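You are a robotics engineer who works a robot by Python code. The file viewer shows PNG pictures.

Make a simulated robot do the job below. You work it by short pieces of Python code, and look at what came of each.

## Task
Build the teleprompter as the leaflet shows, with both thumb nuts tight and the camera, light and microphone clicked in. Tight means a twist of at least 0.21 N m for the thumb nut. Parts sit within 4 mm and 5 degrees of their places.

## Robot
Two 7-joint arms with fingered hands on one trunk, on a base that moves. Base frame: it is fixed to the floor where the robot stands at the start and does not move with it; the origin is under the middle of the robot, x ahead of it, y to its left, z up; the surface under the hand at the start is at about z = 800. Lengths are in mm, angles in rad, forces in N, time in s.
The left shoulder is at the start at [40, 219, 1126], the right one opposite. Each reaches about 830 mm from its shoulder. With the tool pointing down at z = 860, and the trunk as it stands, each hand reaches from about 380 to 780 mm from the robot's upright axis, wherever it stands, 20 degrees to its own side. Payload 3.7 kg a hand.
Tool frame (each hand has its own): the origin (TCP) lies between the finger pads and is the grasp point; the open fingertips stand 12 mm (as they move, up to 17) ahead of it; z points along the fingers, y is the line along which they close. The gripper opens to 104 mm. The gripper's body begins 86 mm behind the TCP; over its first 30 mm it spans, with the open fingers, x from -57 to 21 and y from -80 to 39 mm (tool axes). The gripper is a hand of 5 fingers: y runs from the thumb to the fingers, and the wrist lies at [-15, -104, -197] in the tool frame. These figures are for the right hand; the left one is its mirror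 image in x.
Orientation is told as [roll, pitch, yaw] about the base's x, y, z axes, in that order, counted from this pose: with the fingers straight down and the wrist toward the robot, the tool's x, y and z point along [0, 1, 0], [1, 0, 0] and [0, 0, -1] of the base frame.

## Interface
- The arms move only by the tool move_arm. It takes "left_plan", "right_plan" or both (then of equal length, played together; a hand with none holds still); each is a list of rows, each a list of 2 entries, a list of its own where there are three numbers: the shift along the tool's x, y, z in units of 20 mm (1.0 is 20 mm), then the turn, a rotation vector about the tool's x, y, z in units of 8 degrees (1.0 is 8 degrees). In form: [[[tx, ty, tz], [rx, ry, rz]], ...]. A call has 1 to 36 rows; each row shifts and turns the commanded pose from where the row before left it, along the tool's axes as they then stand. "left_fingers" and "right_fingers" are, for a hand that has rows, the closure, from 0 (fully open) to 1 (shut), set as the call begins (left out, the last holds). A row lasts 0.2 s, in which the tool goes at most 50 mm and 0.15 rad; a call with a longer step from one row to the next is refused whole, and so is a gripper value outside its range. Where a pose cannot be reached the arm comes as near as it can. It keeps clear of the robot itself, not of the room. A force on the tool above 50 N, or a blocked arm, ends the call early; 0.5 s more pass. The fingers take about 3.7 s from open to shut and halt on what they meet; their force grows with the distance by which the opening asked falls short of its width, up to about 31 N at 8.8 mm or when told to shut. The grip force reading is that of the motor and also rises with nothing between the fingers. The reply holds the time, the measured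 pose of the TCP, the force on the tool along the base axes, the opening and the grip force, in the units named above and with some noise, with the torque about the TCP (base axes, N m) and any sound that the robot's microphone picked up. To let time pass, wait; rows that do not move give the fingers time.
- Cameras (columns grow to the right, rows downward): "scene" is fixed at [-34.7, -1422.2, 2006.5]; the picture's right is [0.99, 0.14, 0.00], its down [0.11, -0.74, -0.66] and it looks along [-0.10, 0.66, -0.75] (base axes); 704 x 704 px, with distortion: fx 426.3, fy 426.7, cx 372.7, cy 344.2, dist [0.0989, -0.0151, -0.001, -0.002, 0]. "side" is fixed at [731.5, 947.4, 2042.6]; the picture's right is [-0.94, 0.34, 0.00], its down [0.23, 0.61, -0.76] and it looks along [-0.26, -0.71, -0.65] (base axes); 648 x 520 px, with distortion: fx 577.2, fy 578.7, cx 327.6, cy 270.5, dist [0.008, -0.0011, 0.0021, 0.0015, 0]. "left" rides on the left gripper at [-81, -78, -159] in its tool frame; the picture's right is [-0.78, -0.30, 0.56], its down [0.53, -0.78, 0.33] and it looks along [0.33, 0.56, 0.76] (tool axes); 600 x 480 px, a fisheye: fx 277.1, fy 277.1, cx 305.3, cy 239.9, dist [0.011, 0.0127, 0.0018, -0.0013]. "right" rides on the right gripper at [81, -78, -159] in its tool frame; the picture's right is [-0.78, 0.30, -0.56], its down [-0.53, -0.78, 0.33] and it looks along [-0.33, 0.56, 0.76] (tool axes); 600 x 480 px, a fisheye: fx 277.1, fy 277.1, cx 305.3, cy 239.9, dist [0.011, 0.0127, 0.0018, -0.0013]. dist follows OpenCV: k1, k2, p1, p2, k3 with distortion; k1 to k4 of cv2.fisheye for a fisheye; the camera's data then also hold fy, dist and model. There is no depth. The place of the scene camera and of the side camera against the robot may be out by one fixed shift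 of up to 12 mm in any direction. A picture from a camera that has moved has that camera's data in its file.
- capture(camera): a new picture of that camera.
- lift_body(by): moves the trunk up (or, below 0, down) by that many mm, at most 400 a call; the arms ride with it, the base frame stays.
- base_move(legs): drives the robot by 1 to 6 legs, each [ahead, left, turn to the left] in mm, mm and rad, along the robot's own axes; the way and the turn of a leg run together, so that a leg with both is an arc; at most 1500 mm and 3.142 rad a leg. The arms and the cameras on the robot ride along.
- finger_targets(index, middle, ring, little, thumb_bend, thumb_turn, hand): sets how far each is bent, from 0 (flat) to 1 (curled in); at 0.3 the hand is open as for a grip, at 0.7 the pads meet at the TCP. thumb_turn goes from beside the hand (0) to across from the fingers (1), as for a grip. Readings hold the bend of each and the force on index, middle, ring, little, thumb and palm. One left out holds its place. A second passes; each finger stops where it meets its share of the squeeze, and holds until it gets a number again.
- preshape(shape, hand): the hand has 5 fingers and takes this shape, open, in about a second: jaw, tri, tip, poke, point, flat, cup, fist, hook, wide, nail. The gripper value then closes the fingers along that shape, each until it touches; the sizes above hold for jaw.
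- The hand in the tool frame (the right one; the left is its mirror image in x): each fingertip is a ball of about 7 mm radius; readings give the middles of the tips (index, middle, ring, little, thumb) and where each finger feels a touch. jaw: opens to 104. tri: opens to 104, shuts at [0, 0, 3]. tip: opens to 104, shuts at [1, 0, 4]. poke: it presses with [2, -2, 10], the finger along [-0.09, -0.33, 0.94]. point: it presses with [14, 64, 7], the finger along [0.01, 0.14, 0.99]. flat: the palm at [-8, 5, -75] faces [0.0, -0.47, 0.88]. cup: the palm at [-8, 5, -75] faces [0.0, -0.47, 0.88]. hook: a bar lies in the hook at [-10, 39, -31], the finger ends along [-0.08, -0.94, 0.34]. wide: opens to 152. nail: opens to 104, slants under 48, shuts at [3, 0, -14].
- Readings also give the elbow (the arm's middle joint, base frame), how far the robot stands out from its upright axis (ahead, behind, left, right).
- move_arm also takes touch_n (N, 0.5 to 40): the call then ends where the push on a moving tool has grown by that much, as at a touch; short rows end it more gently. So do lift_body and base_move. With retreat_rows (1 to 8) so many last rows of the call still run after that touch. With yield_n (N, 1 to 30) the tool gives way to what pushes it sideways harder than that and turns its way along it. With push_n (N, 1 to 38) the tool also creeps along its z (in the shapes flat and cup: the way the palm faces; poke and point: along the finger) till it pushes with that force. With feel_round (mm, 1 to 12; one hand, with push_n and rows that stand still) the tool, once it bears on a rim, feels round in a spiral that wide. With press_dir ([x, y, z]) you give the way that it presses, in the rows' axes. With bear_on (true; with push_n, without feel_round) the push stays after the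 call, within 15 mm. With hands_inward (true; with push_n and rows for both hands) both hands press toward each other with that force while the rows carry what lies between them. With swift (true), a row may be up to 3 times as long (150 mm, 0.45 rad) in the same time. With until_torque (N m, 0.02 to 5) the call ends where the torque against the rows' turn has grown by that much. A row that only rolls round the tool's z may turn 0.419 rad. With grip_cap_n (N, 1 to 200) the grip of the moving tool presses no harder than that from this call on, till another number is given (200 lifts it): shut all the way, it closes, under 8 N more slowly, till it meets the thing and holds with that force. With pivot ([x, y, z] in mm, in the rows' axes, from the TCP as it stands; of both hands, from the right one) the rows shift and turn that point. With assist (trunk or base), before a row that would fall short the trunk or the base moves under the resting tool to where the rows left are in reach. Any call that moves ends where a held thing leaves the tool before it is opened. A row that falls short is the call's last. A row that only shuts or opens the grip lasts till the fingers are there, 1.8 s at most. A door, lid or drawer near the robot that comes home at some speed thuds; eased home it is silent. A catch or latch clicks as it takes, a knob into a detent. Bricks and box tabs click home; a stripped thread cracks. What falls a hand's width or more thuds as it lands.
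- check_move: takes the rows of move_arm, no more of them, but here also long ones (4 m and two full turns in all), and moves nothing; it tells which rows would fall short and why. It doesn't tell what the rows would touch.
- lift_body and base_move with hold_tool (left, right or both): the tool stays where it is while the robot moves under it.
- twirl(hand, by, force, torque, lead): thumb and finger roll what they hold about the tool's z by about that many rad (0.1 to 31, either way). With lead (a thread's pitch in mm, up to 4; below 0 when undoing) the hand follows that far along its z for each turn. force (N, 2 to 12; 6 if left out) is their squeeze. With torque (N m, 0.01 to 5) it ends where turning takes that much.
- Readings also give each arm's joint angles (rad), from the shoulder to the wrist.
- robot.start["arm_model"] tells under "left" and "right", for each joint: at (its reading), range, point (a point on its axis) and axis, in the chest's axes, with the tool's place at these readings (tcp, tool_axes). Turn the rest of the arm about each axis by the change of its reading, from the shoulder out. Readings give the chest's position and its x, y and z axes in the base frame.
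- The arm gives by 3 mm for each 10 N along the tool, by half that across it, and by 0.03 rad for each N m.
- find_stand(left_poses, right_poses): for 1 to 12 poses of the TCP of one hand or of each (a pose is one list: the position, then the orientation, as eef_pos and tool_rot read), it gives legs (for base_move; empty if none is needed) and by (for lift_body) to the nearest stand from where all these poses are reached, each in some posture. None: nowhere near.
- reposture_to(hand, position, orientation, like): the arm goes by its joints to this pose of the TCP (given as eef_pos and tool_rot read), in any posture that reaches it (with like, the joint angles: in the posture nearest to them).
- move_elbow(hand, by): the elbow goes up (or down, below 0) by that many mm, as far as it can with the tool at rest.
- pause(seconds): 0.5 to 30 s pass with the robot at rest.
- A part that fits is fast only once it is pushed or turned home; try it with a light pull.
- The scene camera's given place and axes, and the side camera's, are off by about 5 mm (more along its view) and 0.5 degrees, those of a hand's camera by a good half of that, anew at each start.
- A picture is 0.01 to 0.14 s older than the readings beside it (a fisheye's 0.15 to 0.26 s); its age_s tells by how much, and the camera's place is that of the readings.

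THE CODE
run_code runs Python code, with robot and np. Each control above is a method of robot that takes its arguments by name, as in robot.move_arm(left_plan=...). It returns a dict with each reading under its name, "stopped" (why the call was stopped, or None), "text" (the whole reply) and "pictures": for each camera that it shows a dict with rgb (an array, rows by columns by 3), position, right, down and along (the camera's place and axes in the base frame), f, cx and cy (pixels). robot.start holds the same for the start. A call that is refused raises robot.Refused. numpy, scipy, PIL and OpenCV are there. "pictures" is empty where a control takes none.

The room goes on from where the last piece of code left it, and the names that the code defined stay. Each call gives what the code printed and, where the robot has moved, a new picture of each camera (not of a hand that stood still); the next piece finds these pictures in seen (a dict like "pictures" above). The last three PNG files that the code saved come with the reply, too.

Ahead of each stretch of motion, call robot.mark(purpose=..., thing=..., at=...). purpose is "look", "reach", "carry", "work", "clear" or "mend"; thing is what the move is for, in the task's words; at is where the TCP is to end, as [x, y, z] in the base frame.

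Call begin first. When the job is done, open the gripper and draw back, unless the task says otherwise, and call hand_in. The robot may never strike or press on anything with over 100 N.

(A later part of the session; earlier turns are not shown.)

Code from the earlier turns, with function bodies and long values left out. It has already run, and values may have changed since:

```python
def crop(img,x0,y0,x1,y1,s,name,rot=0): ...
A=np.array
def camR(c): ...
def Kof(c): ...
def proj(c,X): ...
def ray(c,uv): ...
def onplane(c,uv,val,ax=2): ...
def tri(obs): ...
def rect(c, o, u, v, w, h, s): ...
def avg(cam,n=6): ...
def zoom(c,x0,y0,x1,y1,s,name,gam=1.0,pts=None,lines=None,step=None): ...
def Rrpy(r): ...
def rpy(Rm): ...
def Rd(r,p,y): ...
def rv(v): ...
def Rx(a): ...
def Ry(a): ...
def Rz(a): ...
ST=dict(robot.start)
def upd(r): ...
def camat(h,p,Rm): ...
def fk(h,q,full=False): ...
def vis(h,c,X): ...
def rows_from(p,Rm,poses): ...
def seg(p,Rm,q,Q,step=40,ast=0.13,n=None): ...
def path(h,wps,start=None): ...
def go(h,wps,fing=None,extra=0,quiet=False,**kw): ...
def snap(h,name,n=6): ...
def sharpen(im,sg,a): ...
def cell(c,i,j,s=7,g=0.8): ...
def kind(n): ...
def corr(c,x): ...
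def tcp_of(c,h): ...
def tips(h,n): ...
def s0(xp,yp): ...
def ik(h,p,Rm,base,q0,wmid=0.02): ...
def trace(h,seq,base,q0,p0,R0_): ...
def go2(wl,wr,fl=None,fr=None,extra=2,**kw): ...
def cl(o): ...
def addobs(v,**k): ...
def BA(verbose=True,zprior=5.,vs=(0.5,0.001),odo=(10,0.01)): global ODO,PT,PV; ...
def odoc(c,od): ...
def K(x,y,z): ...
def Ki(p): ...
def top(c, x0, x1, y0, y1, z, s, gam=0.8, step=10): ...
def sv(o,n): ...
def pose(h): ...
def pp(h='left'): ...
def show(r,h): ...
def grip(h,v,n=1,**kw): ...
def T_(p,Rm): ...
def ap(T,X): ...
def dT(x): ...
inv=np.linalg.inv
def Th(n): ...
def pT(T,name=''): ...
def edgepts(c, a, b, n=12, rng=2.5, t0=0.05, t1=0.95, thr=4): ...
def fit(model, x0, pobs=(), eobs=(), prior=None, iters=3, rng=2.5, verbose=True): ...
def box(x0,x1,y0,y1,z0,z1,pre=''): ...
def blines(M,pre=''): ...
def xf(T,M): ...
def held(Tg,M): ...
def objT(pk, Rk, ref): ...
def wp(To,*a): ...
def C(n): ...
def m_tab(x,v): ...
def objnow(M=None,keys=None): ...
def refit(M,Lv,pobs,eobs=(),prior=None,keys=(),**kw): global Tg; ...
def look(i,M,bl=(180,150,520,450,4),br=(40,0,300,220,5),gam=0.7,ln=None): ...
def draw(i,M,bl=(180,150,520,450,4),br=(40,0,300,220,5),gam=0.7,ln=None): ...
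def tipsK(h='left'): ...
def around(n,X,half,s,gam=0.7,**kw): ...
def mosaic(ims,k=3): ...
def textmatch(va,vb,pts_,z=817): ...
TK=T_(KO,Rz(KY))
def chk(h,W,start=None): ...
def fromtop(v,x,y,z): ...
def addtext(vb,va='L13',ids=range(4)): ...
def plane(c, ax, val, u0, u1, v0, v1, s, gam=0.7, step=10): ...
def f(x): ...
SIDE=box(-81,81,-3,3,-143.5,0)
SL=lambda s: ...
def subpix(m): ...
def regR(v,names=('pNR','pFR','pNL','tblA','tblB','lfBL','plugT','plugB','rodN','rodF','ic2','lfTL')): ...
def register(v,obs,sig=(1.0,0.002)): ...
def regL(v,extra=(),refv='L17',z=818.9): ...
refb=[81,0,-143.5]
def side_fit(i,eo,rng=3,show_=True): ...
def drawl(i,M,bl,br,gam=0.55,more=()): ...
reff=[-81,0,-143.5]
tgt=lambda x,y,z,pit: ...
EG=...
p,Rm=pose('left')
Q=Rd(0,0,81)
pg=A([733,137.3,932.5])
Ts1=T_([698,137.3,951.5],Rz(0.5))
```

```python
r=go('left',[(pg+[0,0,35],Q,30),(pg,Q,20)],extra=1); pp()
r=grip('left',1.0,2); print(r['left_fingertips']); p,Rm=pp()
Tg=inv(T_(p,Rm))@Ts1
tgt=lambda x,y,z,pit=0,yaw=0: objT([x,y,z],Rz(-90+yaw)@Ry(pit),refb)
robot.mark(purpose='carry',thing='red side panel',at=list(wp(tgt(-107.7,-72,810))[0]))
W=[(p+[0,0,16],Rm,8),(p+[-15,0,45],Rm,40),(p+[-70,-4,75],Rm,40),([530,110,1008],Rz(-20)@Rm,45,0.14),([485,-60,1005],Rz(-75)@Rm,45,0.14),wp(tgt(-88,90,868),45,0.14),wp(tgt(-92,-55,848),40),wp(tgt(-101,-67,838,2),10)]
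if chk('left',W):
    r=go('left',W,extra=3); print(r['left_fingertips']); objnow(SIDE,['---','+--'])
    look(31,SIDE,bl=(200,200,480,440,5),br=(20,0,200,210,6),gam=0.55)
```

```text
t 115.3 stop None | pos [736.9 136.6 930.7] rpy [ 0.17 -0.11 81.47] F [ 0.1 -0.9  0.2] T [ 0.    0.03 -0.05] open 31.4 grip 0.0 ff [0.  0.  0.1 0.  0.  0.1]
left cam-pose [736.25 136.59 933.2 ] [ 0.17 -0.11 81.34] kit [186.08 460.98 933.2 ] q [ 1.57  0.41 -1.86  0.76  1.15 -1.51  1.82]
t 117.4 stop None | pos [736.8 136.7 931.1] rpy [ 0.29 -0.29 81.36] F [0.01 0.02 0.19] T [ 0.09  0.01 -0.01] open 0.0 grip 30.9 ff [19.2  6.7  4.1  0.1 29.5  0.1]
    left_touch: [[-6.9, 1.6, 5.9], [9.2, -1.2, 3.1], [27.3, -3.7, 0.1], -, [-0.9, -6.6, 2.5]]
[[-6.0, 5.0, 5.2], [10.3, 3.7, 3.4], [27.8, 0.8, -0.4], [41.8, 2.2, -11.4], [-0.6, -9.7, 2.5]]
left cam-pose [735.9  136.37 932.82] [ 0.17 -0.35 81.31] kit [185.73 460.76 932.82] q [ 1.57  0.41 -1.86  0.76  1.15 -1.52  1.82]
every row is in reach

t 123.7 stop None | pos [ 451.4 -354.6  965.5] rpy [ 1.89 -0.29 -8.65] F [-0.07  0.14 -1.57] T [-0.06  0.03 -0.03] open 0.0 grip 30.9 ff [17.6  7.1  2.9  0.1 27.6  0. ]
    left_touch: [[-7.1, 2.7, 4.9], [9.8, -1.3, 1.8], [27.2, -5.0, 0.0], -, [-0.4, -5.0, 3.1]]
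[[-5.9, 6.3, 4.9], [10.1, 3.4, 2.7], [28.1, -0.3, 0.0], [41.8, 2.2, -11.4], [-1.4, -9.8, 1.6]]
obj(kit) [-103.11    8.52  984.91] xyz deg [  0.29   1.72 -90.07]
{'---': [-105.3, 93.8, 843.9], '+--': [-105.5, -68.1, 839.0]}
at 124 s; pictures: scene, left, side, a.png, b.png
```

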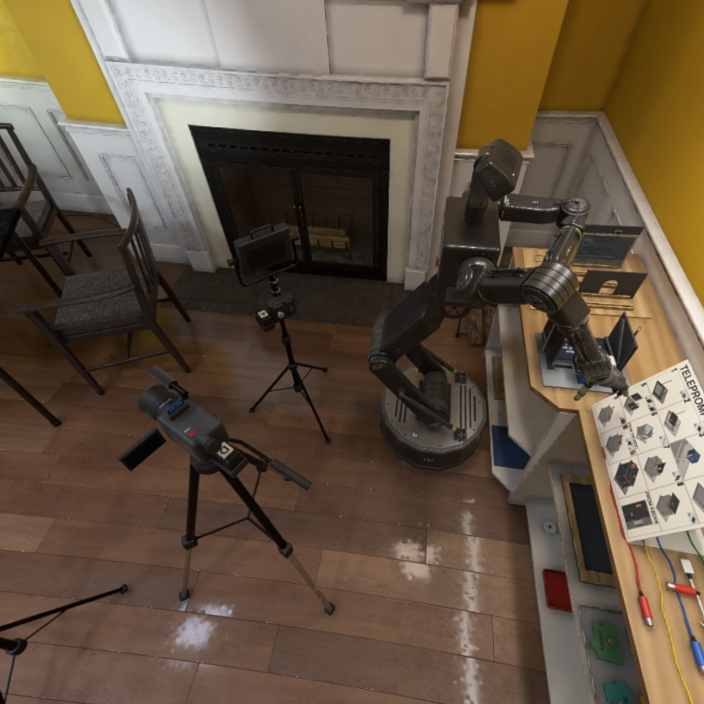

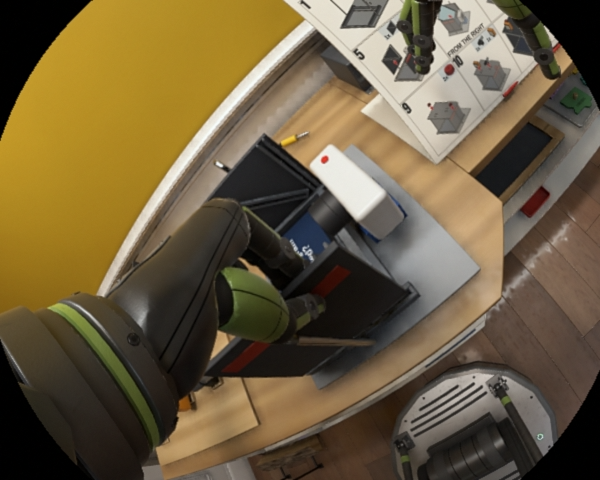

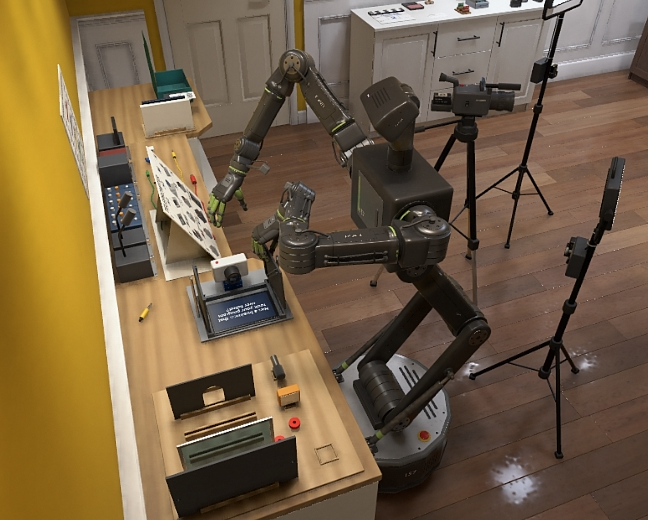

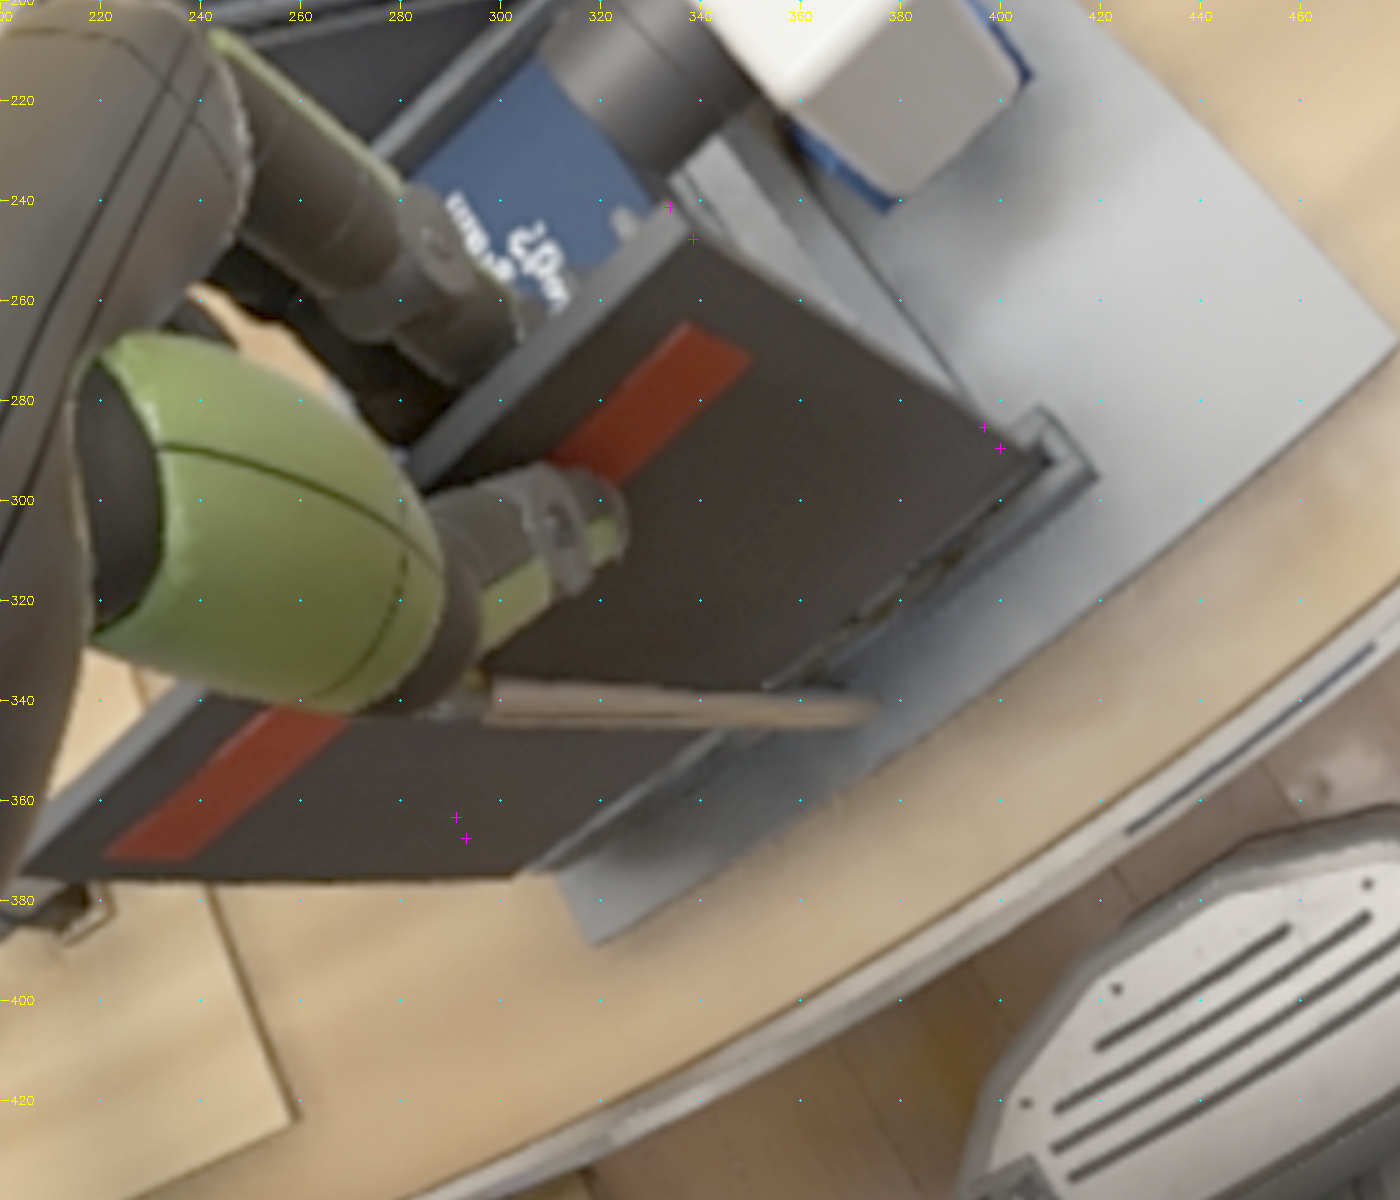

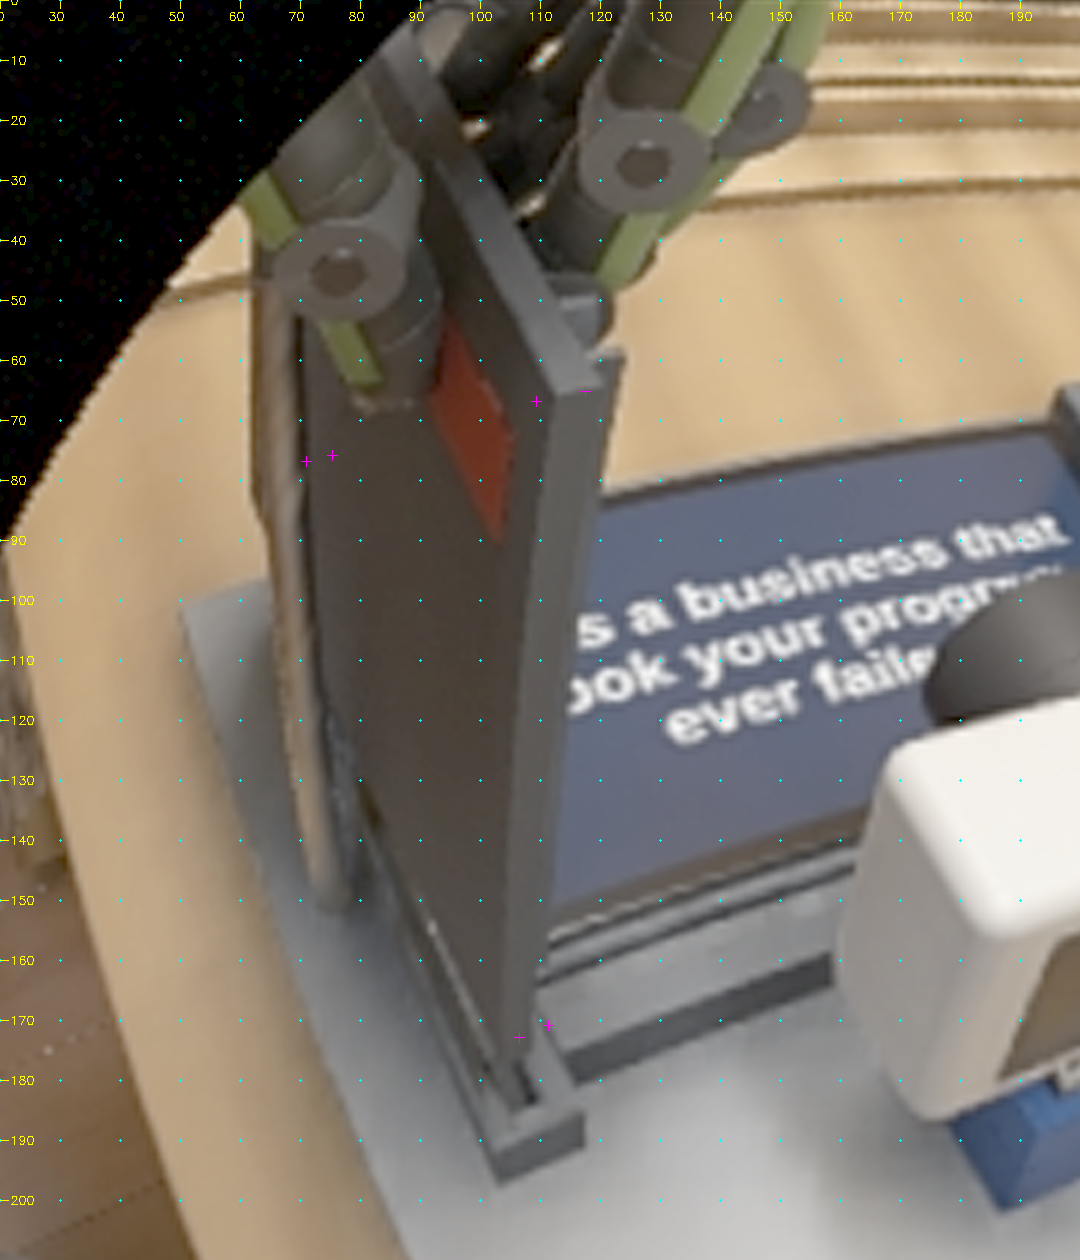

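```python
import inspect
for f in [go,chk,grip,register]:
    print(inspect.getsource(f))
print(SIDE, refb, reff); print(sorted(PT)); print({k:np.round(Ki(v),1).tolist() for k,v in PT.items()})
regR('R31')
register('L31',[('pNR',(480,268)),('pNL',(318.5,389)),('cNb',(418,293))],sig=(1.5,0.002))
pT(Tg,'before')
refit(SIDE,'L31',[('L31','+++',(333.5,240)),('L31','+-+',(338,247.5)),('L31','+--',(405,294)),('L31','---',(302.5,375.7)),('L31','--+',(204,375)),('R31','+-+',(112,65.5)),('R31','+++',(120.5,64)),('R31','+--',(102.7,178)),('R31','++-',(107.5,176))],prior=[5,5,5,.2,.2,.2],keys=['+--','++-','---','-+-'])
drawl(31,SIDE,(180,180,520,450,4),(40,0,300,220,5))
```

```text
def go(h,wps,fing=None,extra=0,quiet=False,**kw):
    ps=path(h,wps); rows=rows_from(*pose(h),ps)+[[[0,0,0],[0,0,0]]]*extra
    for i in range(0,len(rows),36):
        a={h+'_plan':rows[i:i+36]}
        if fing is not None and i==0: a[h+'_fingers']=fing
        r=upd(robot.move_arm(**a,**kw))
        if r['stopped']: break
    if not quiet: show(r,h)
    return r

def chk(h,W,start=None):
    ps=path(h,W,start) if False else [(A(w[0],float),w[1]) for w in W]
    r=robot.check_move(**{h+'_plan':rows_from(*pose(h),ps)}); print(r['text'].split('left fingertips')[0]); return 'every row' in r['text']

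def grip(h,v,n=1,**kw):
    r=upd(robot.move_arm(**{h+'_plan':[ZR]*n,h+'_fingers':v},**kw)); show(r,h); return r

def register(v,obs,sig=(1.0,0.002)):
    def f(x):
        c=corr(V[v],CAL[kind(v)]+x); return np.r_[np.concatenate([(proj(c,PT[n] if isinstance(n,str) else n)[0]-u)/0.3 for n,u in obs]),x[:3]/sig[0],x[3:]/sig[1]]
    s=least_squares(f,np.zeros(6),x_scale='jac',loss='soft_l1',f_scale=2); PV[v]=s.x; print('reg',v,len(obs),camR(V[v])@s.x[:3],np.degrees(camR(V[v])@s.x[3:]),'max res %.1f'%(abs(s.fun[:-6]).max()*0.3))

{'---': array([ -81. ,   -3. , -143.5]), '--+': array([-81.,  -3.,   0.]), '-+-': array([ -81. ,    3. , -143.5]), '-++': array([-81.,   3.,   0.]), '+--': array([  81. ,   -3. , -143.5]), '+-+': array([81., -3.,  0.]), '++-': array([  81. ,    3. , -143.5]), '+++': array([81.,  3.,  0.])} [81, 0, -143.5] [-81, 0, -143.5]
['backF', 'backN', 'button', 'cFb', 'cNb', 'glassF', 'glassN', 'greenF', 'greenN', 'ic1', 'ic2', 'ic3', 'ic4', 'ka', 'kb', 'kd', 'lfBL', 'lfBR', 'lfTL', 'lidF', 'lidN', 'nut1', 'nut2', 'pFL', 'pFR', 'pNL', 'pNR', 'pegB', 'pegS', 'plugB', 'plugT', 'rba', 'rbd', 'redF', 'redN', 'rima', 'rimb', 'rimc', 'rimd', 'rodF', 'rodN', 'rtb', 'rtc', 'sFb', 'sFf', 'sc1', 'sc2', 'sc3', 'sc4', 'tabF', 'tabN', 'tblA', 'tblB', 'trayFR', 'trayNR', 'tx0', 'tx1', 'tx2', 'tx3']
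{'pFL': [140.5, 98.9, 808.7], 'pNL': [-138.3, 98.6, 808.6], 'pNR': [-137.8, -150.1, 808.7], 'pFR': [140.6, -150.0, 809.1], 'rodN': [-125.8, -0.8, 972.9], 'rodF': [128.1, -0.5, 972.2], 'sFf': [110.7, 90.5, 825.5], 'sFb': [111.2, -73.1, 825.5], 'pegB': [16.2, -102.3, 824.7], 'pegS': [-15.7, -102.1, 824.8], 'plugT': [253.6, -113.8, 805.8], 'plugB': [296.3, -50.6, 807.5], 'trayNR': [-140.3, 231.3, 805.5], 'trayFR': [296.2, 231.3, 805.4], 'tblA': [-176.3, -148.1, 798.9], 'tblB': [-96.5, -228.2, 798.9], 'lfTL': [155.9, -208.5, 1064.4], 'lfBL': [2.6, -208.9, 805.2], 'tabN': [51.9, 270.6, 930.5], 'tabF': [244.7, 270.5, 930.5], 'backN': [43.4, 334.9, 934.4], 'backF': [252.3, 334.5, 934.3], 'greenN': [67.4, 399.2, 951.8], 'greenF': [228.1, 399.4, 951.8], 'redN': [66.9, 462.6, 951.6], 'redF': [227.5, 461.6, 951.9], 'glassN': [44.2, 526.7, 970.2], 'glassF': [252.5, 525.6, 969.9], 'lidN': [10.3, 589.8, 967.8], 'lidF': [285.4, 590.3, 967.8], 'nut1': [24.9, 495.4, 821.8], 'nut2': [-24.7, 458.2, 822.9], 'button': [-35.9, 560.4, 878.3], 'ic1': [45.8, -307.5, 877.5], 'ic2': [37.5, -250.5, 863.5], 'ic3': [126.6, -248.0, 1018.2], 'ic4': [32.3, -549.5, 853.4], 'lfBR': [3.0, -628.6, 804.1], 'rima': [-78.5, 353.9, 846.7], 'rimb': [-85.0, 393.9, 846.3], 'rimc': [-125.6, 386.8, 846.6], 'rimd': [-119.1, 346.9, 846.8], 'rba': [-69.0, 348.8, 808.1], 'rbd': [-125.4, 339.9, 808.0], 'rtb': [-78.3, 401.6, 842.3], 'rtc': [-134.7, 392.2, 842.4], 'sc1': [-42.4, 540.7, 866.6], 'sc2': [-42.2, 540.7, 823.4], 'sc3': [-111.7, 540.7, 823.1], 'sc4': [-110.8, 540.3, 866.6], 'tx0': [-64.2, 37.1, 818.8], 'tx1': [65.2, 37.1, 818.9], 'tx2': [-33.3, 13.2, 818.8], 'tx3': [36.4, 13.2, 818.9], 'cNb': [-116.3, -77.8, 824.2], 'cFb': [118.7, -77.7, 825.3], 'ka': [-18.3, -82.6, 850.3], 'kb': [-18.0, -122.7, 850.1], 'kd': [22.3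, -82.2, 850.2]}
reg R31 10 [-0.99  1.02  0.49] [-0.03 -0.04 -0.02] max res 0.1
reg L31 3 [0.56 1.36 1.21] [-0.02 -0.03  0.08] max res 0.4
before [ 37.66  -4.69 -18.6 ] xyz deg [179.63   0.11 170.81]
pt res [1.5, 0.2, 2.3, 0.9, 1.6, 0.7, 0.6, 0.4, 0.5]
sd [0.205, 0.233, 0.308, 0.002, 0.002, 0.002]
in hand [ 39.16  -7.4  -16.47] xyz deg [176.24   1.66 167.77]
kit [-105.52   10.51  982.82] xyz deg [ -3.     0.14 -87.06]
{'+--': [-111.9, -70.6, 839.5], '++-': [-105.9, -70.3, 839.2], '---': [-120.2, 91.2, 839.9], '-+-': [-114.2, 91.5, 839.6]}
at 124 s; pictures: a.png, b.png
```

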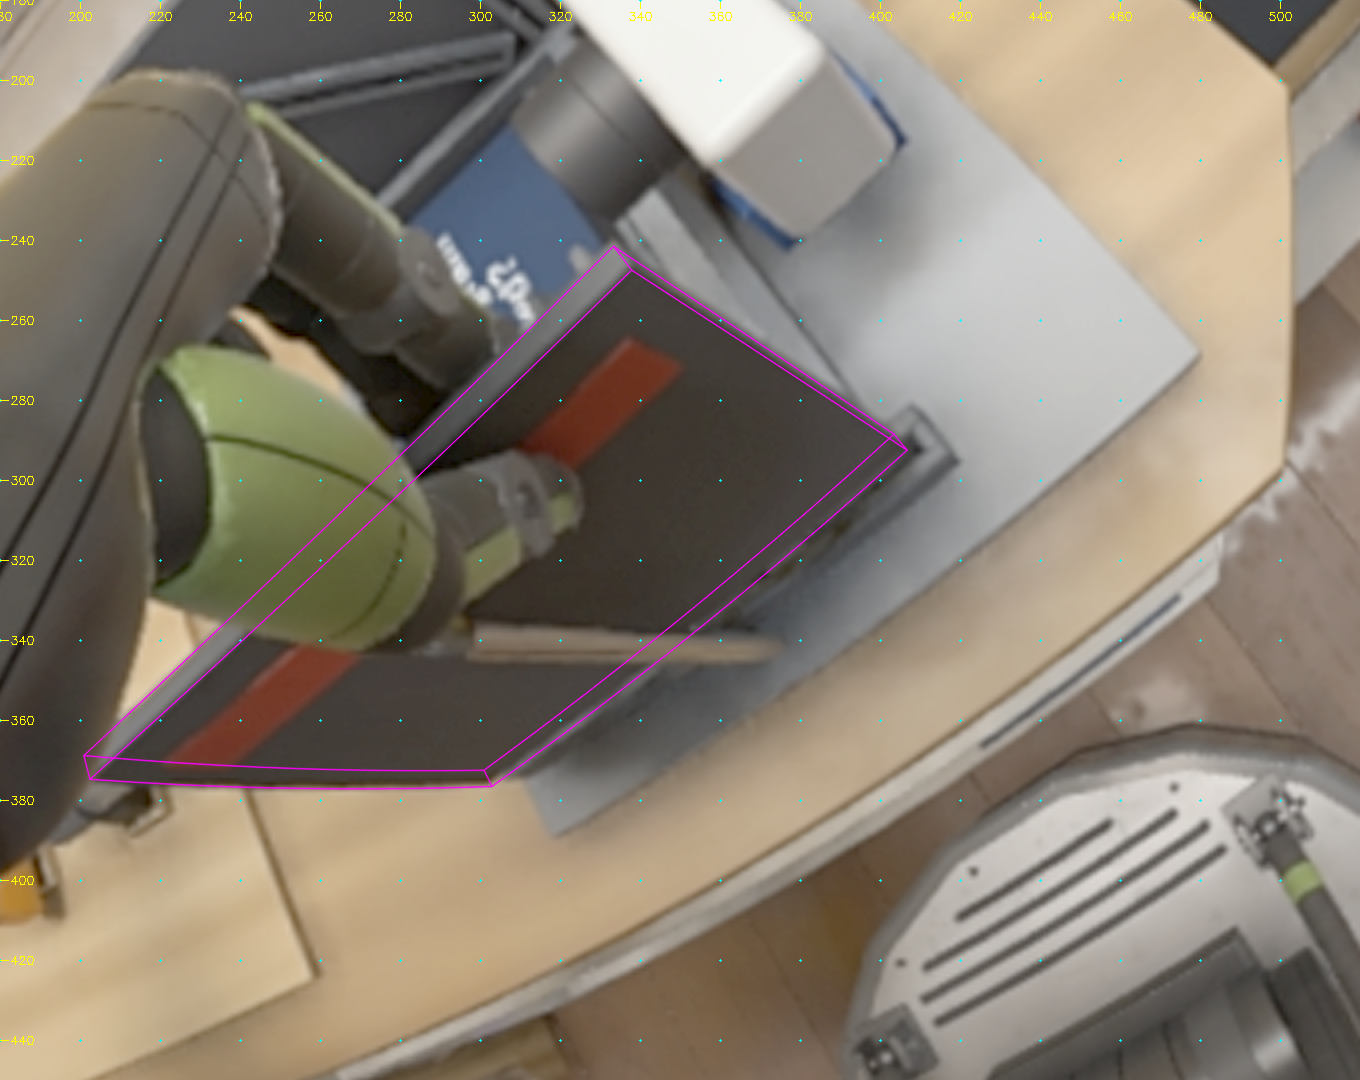

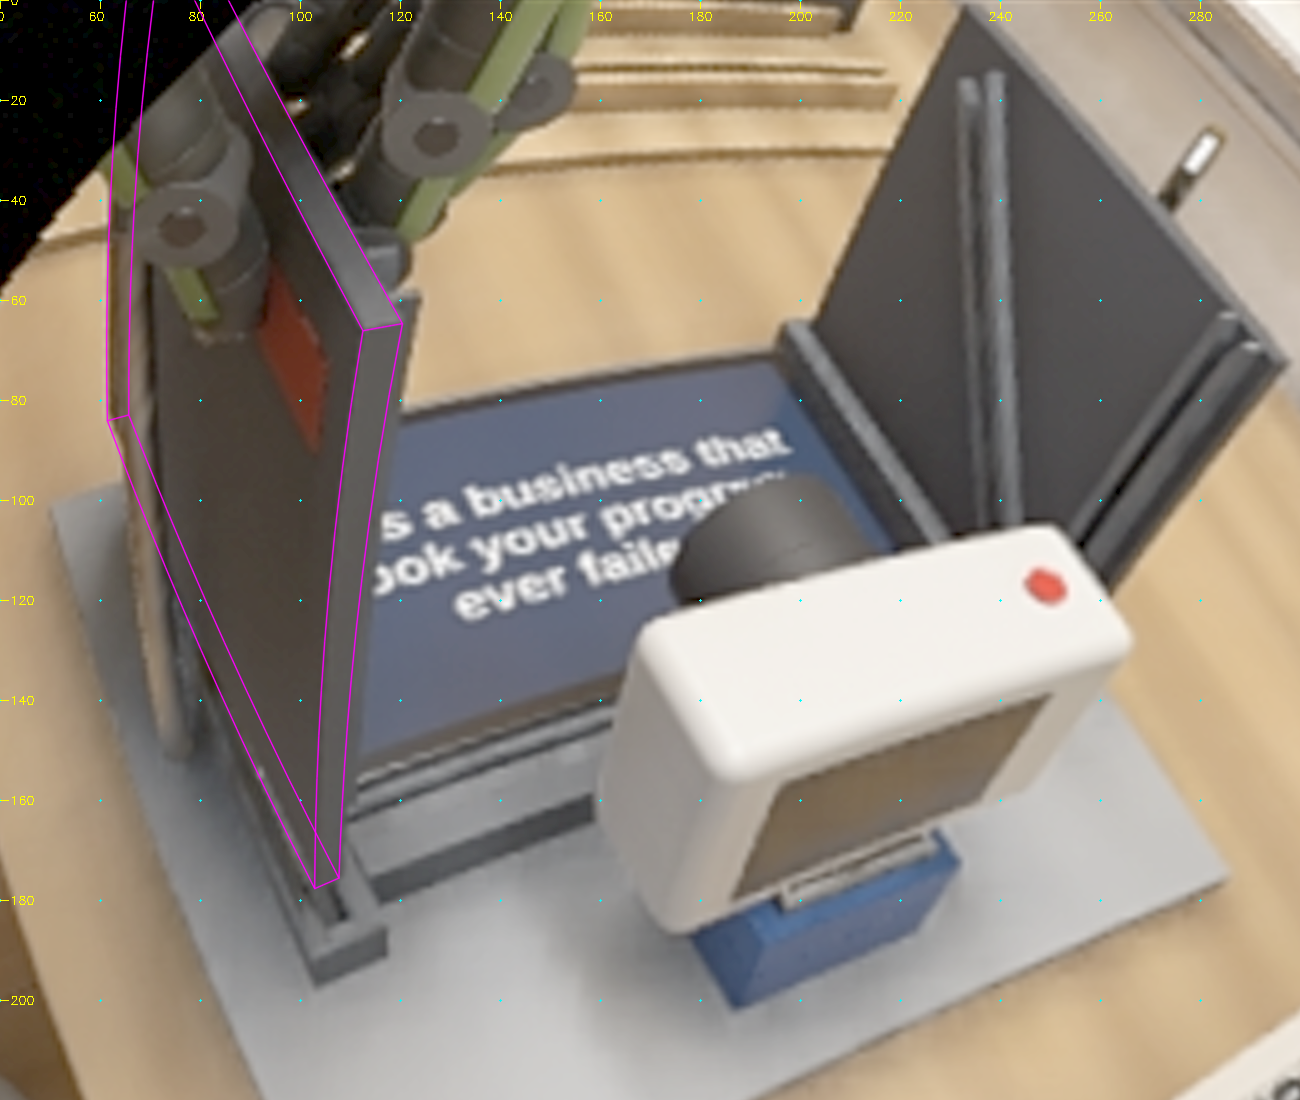

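```python
for a in [(-107.7,-69,828,3),(-107.7,-72,810,0)]:
    w=wp(tgt(*a)); print(Ki(w[0]).round(1), np.round(rpy(w[1]),1), Ki(w[0]+A(ST['left_fingertips'])@w[1].T).round(1).tolist())
w=wp(tgt(-107.7,-69,828,3),6,0.025)
robot.mark(purpose='carry',thing='red side panel',at=wp(tgt(-107.7,-72,810,0))[0].round().tolist())
r=go('left',[w],extra=3,touch_n=4)
snap('left','L32'); snap('right','R32'); regR('R32')
drawl(32,SIDE,(180,180,520,450,4),(40,0,300,220,5))
```

```text
[-107.6  -34.   955.9] [ 0.1 -0.  -0.2] [[-102.4, -40.7, 950.7], [-102.0, -24.7, 954.3], [-102.0, -6.6, 958.5], [-97.4, 5.3, 971.2], [-117.3, -33.1, 953.7]]
[-107.6  -30.3  935.8] [ 0.  -0.1 -0.2] [[-102.4, -37.3, 931.1], [-102.0, -21.1, 933.8], [-102.0, -2.8, 937.0], [-97.4, 9.7, 949.1], [-117.3, -29.6, 933.6]]
t 125.6 stop None | pos [ 449.2 -360.5  955.9] rpy [  5.5   -2.52 -11.8 ] F [ 0.03  0.12 -1.65] T [-0.09  0.   -0.03] open 0.0 grip 31.5 ff [17.1  7.7  3.5  0.  28.4  0. ]
    left_touch: [[-6.8, 1.5, 5.2], [7.2, -0.9, 2.2], [25.9, -5.1, -0.6], -, [-0.6, -5.3, 3.5]]
reg R32 9 [-1.14  0.67  0.6 ] [-0.01 -0.05 -0.01] max res 0.2
at 126 s; pictures: scene, left, side, a.png, b.png
```

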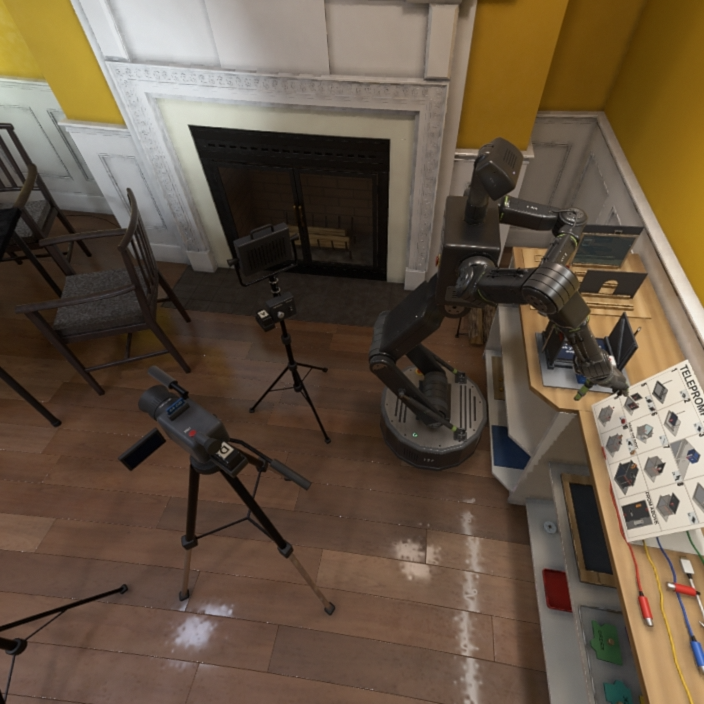

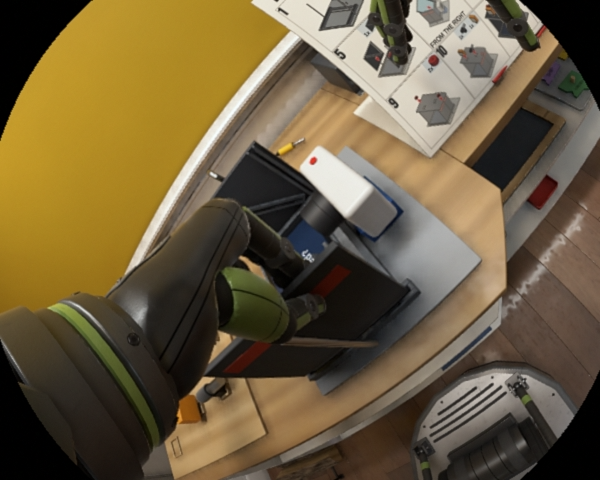

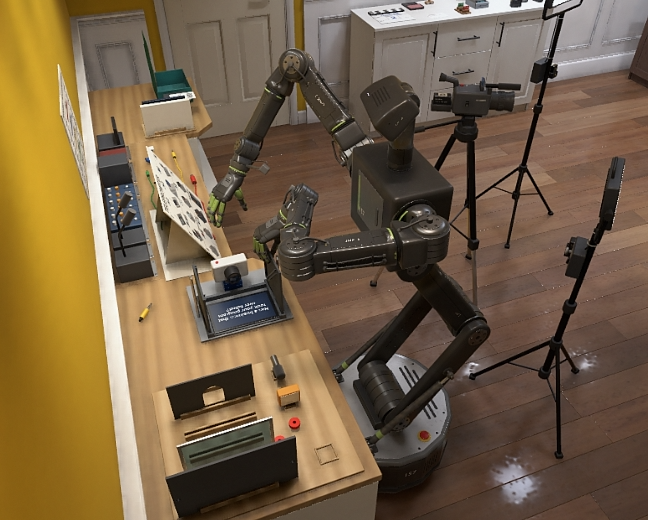

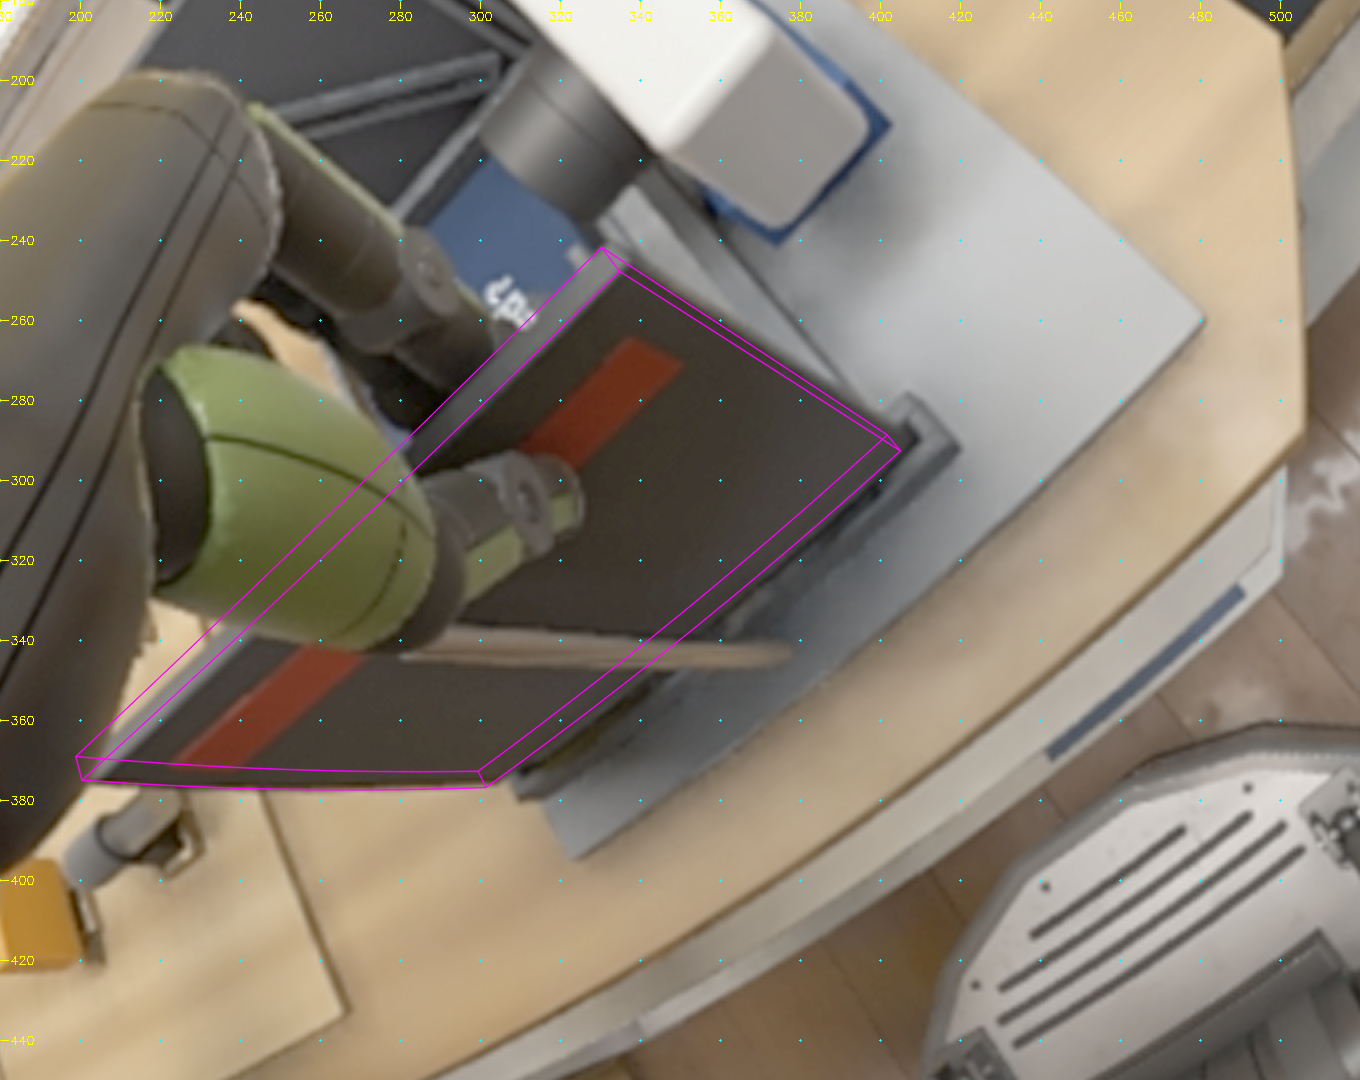

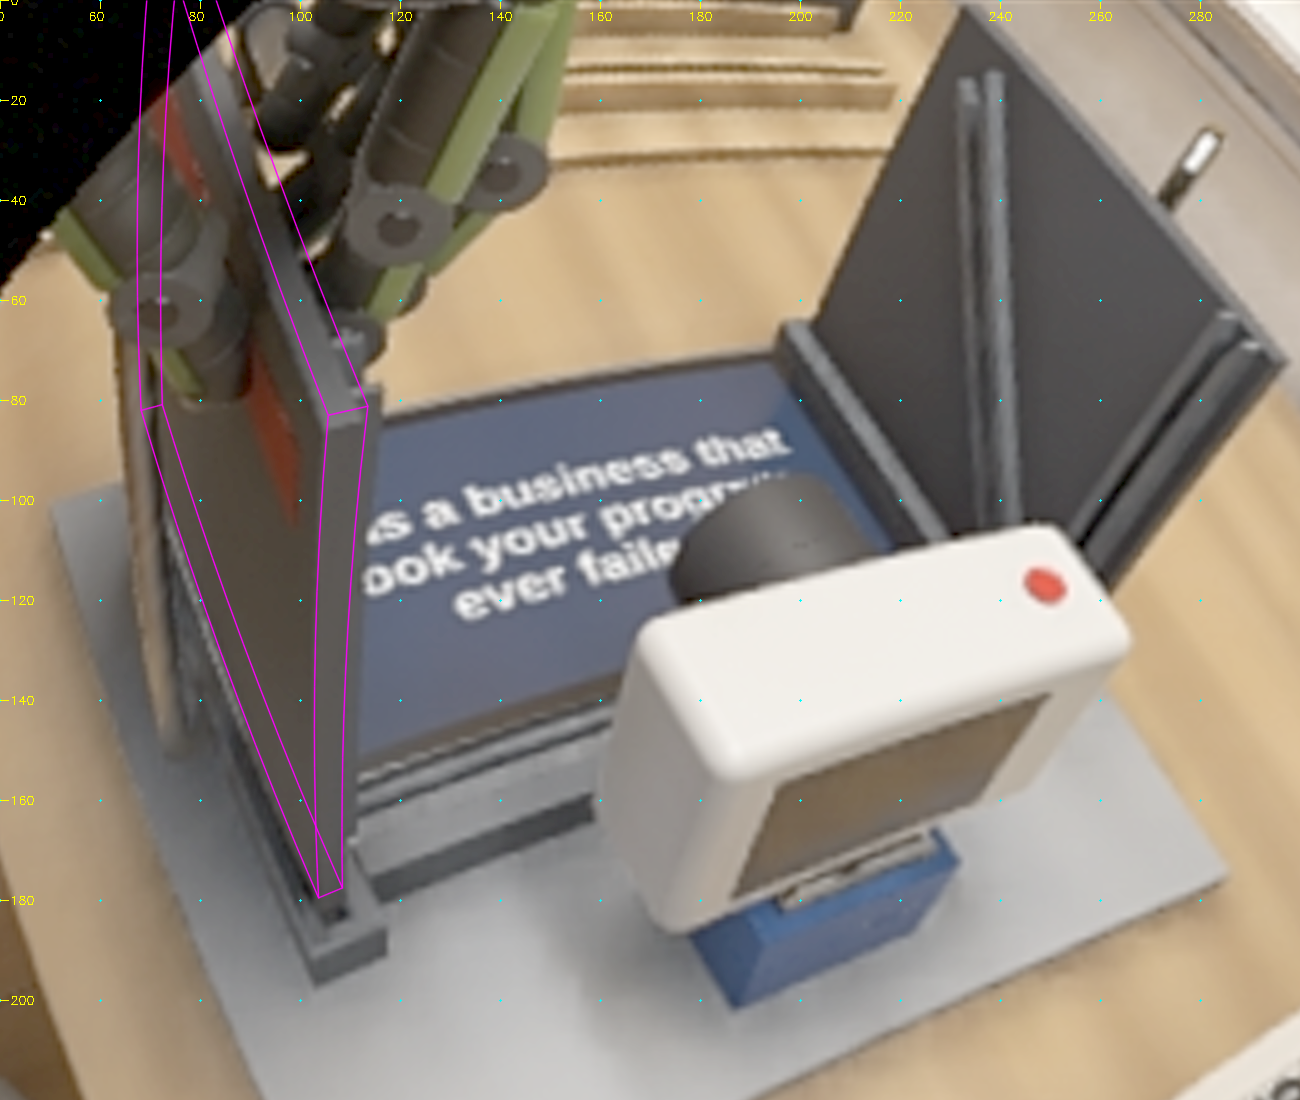

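```python
register('L32',[('pNR',(481.5,260)),('pNL',(324,395)),('cNb',(420.3,292))],sig=(1.5,0.002))
T=inv(TK)@Th('L32')@Tg; print('pred',ap(T,A(refb,float)).round(1),ap(T,A(reff,float)).round(1))
refit(SIDE,'L32',[('L32','+++',(333.7,240.5)),('L32','+-+',(338.2,247.5)),('L32','+--',(405.7,293.3)),('L32','---',(304,376)),('L32','--+',(205,375)),('R32','+-+',(103.3,83.5)),('R32','+++',(111.3,82)),('R32','+--',(103,179.5)),('R32','++-',(108.3,177.7))],prior=[5,5,5,.2,.2,.2],keys=['+--','++-','---','-+-'])
sl=[(K(-107.7+s*3.85,-72.5,824.7),K(-107.7+s*3.85,91,824.7)) for s in (-1,1)]+[(K(-111.55,y,824.7),K(-103.85,y,824.7)) for y in (-72.5,91)]
sv(mosaic([around('R32',K(-107.7,-65,828),25,12,0.5),around('R32',K(-107.7,-65,828),25,12,0.5,lines=sl),around('L32',K(-107.7,-65,828),25,12,0.5),around('L32',K(-107.7,85,828),25,12,0.5,lines=sl)],2),'a.png')
```

```text
reg L32 3 [ 0.56 -0.18  2.21] [-0.02 -0.02  0.04] max res 2.2
pred [-107.   -66.8  828.5] [-107.2   94.9  837.2]
pt res [1.8, 0.9, 1.8, 0.8, 2.3, 1.1, 1.2, 1.3, 0.9]
sd [0.196, 0.244, 0.304, 0.002, 0.002, 0.002]
in hand [ 37.33  -8.09 -17.84] xyz deg [176.57   1.82 167.93]
kit [-108.03    4.66  977.3 ] xyz deg [  0.25   2.91 -90.08]
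{'+--': [-110.5, -69.0, 829.9], '++-': [-104.5, -69.0, 829.9], '---': [-110.3, 92.8, 838.1], '-+-': [-104.3, 92.8, 838.1]}
at 126 s; pictures: a.png
```

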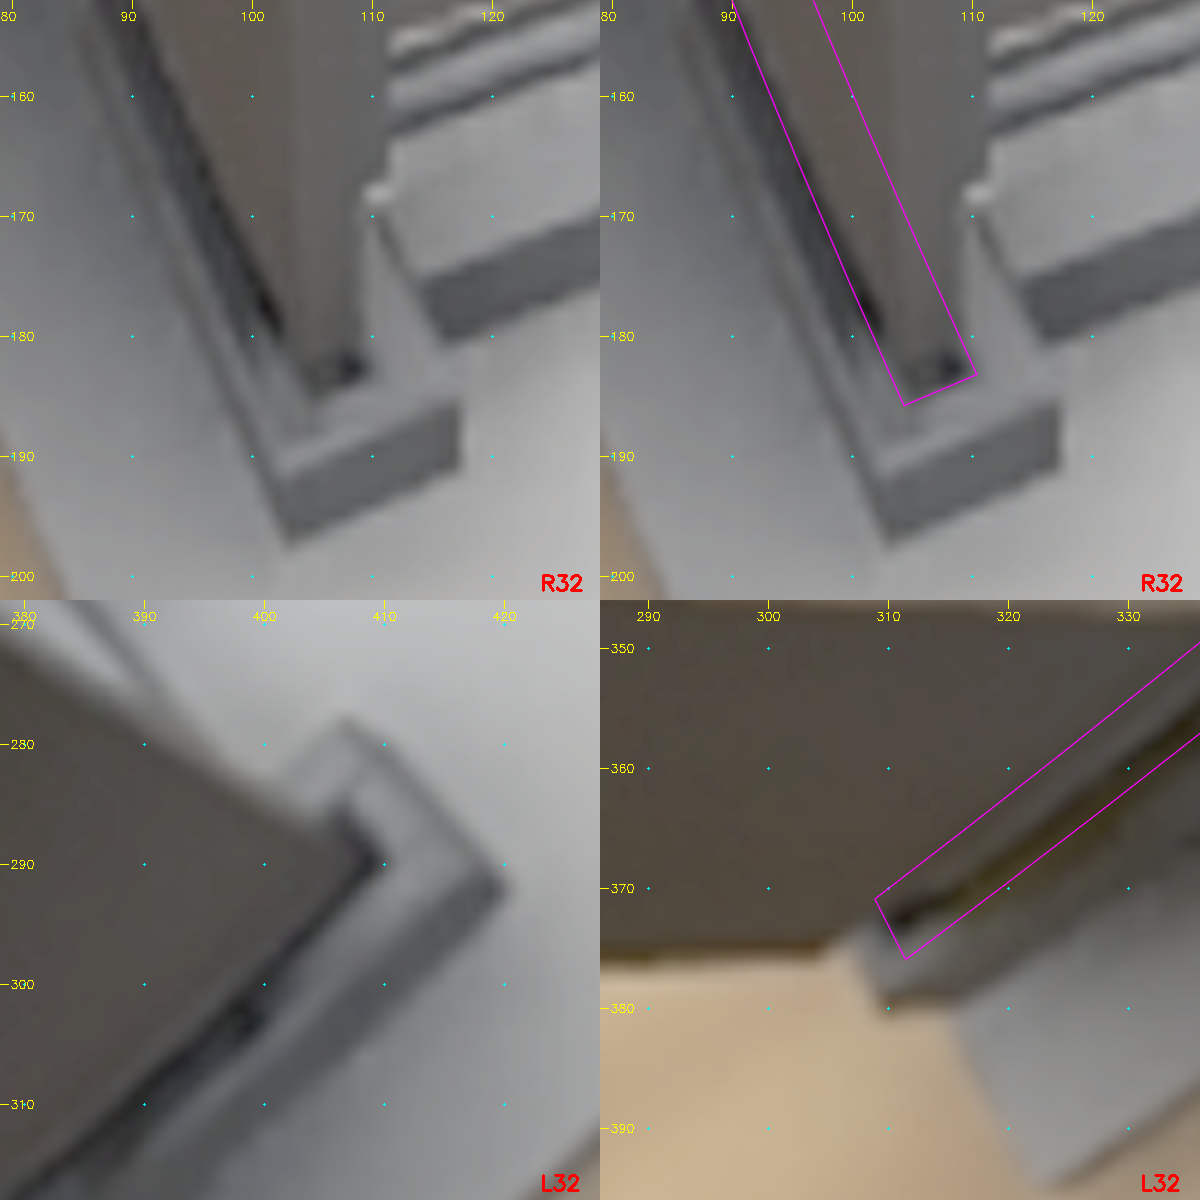

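```python
CMD={}
def go(h,wps,fing=None,extra=0,quiet=False,start=None,**kw):
    if isinstance(start,str): start=CMD[h] if start=='cmd' else (Th(start)[:3,3],Th(start)[:3,:3])
    start=start or pose(h)
    ps=path(h,wps,start); rows=rows_from(*start,ps)+[[[0,0,0],[0,0,0]]]*extra
    for i in range(0,len(rows),36):
        a={h+'_plan':rows[i:i+36]}
        if fing is not None and i==0: a[h+'_fingers']=fing
        r=upd(robot.move_arm(**a,**kw))
        if r['stopped']: break
    CMD[h]=None if r['stopped'] else ps[-1]
    if not quiet: show(r,h)
    return r
r=go('left',[wp(tgt(-107.7,-69.5,820,3),4,0.02),wp(tgt(-107.7,-72,819,2.4),3,0.02)],extra=2,touch_n=3,start='L32')
snap('left','L33'); snap('right','R33'); regR('R33')
sv(mosaic([around('R33',K(-107.7,-65,828),25,12,0.5),around('R33',K(-107.7,30,828),50,6,0.5),around('L33',K(-107.7,-65,828),25,12,0.5),around('L33',K(-107.7,85,828),25,12,0.5)],2),'a.png')
```

```text
t 127.0 stop None | pos [ 447.5 -360.9  944.2] rpy [  4.87  -2.58 -11.8 ] F [ 0.48  0.38 -1.08] T [-0.02 -0.01  0.  ] open 0.0 grip 31.3 ff [16.8  7.9  3.7  0.  28.2  0. ]
    left_touch: [[-7.0, 2.0, 5.0], [7.8, -0.8, 2.1], [26.3, -5.0, 0.0], -, [-0.1, -4.5, 2.8]]
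reg R33 9 [-1.08  0.52  0.58] [-0.01 -0.04 -0.01] max res 0.2
at 127 s; pictures: scene, left, side, a.png
```

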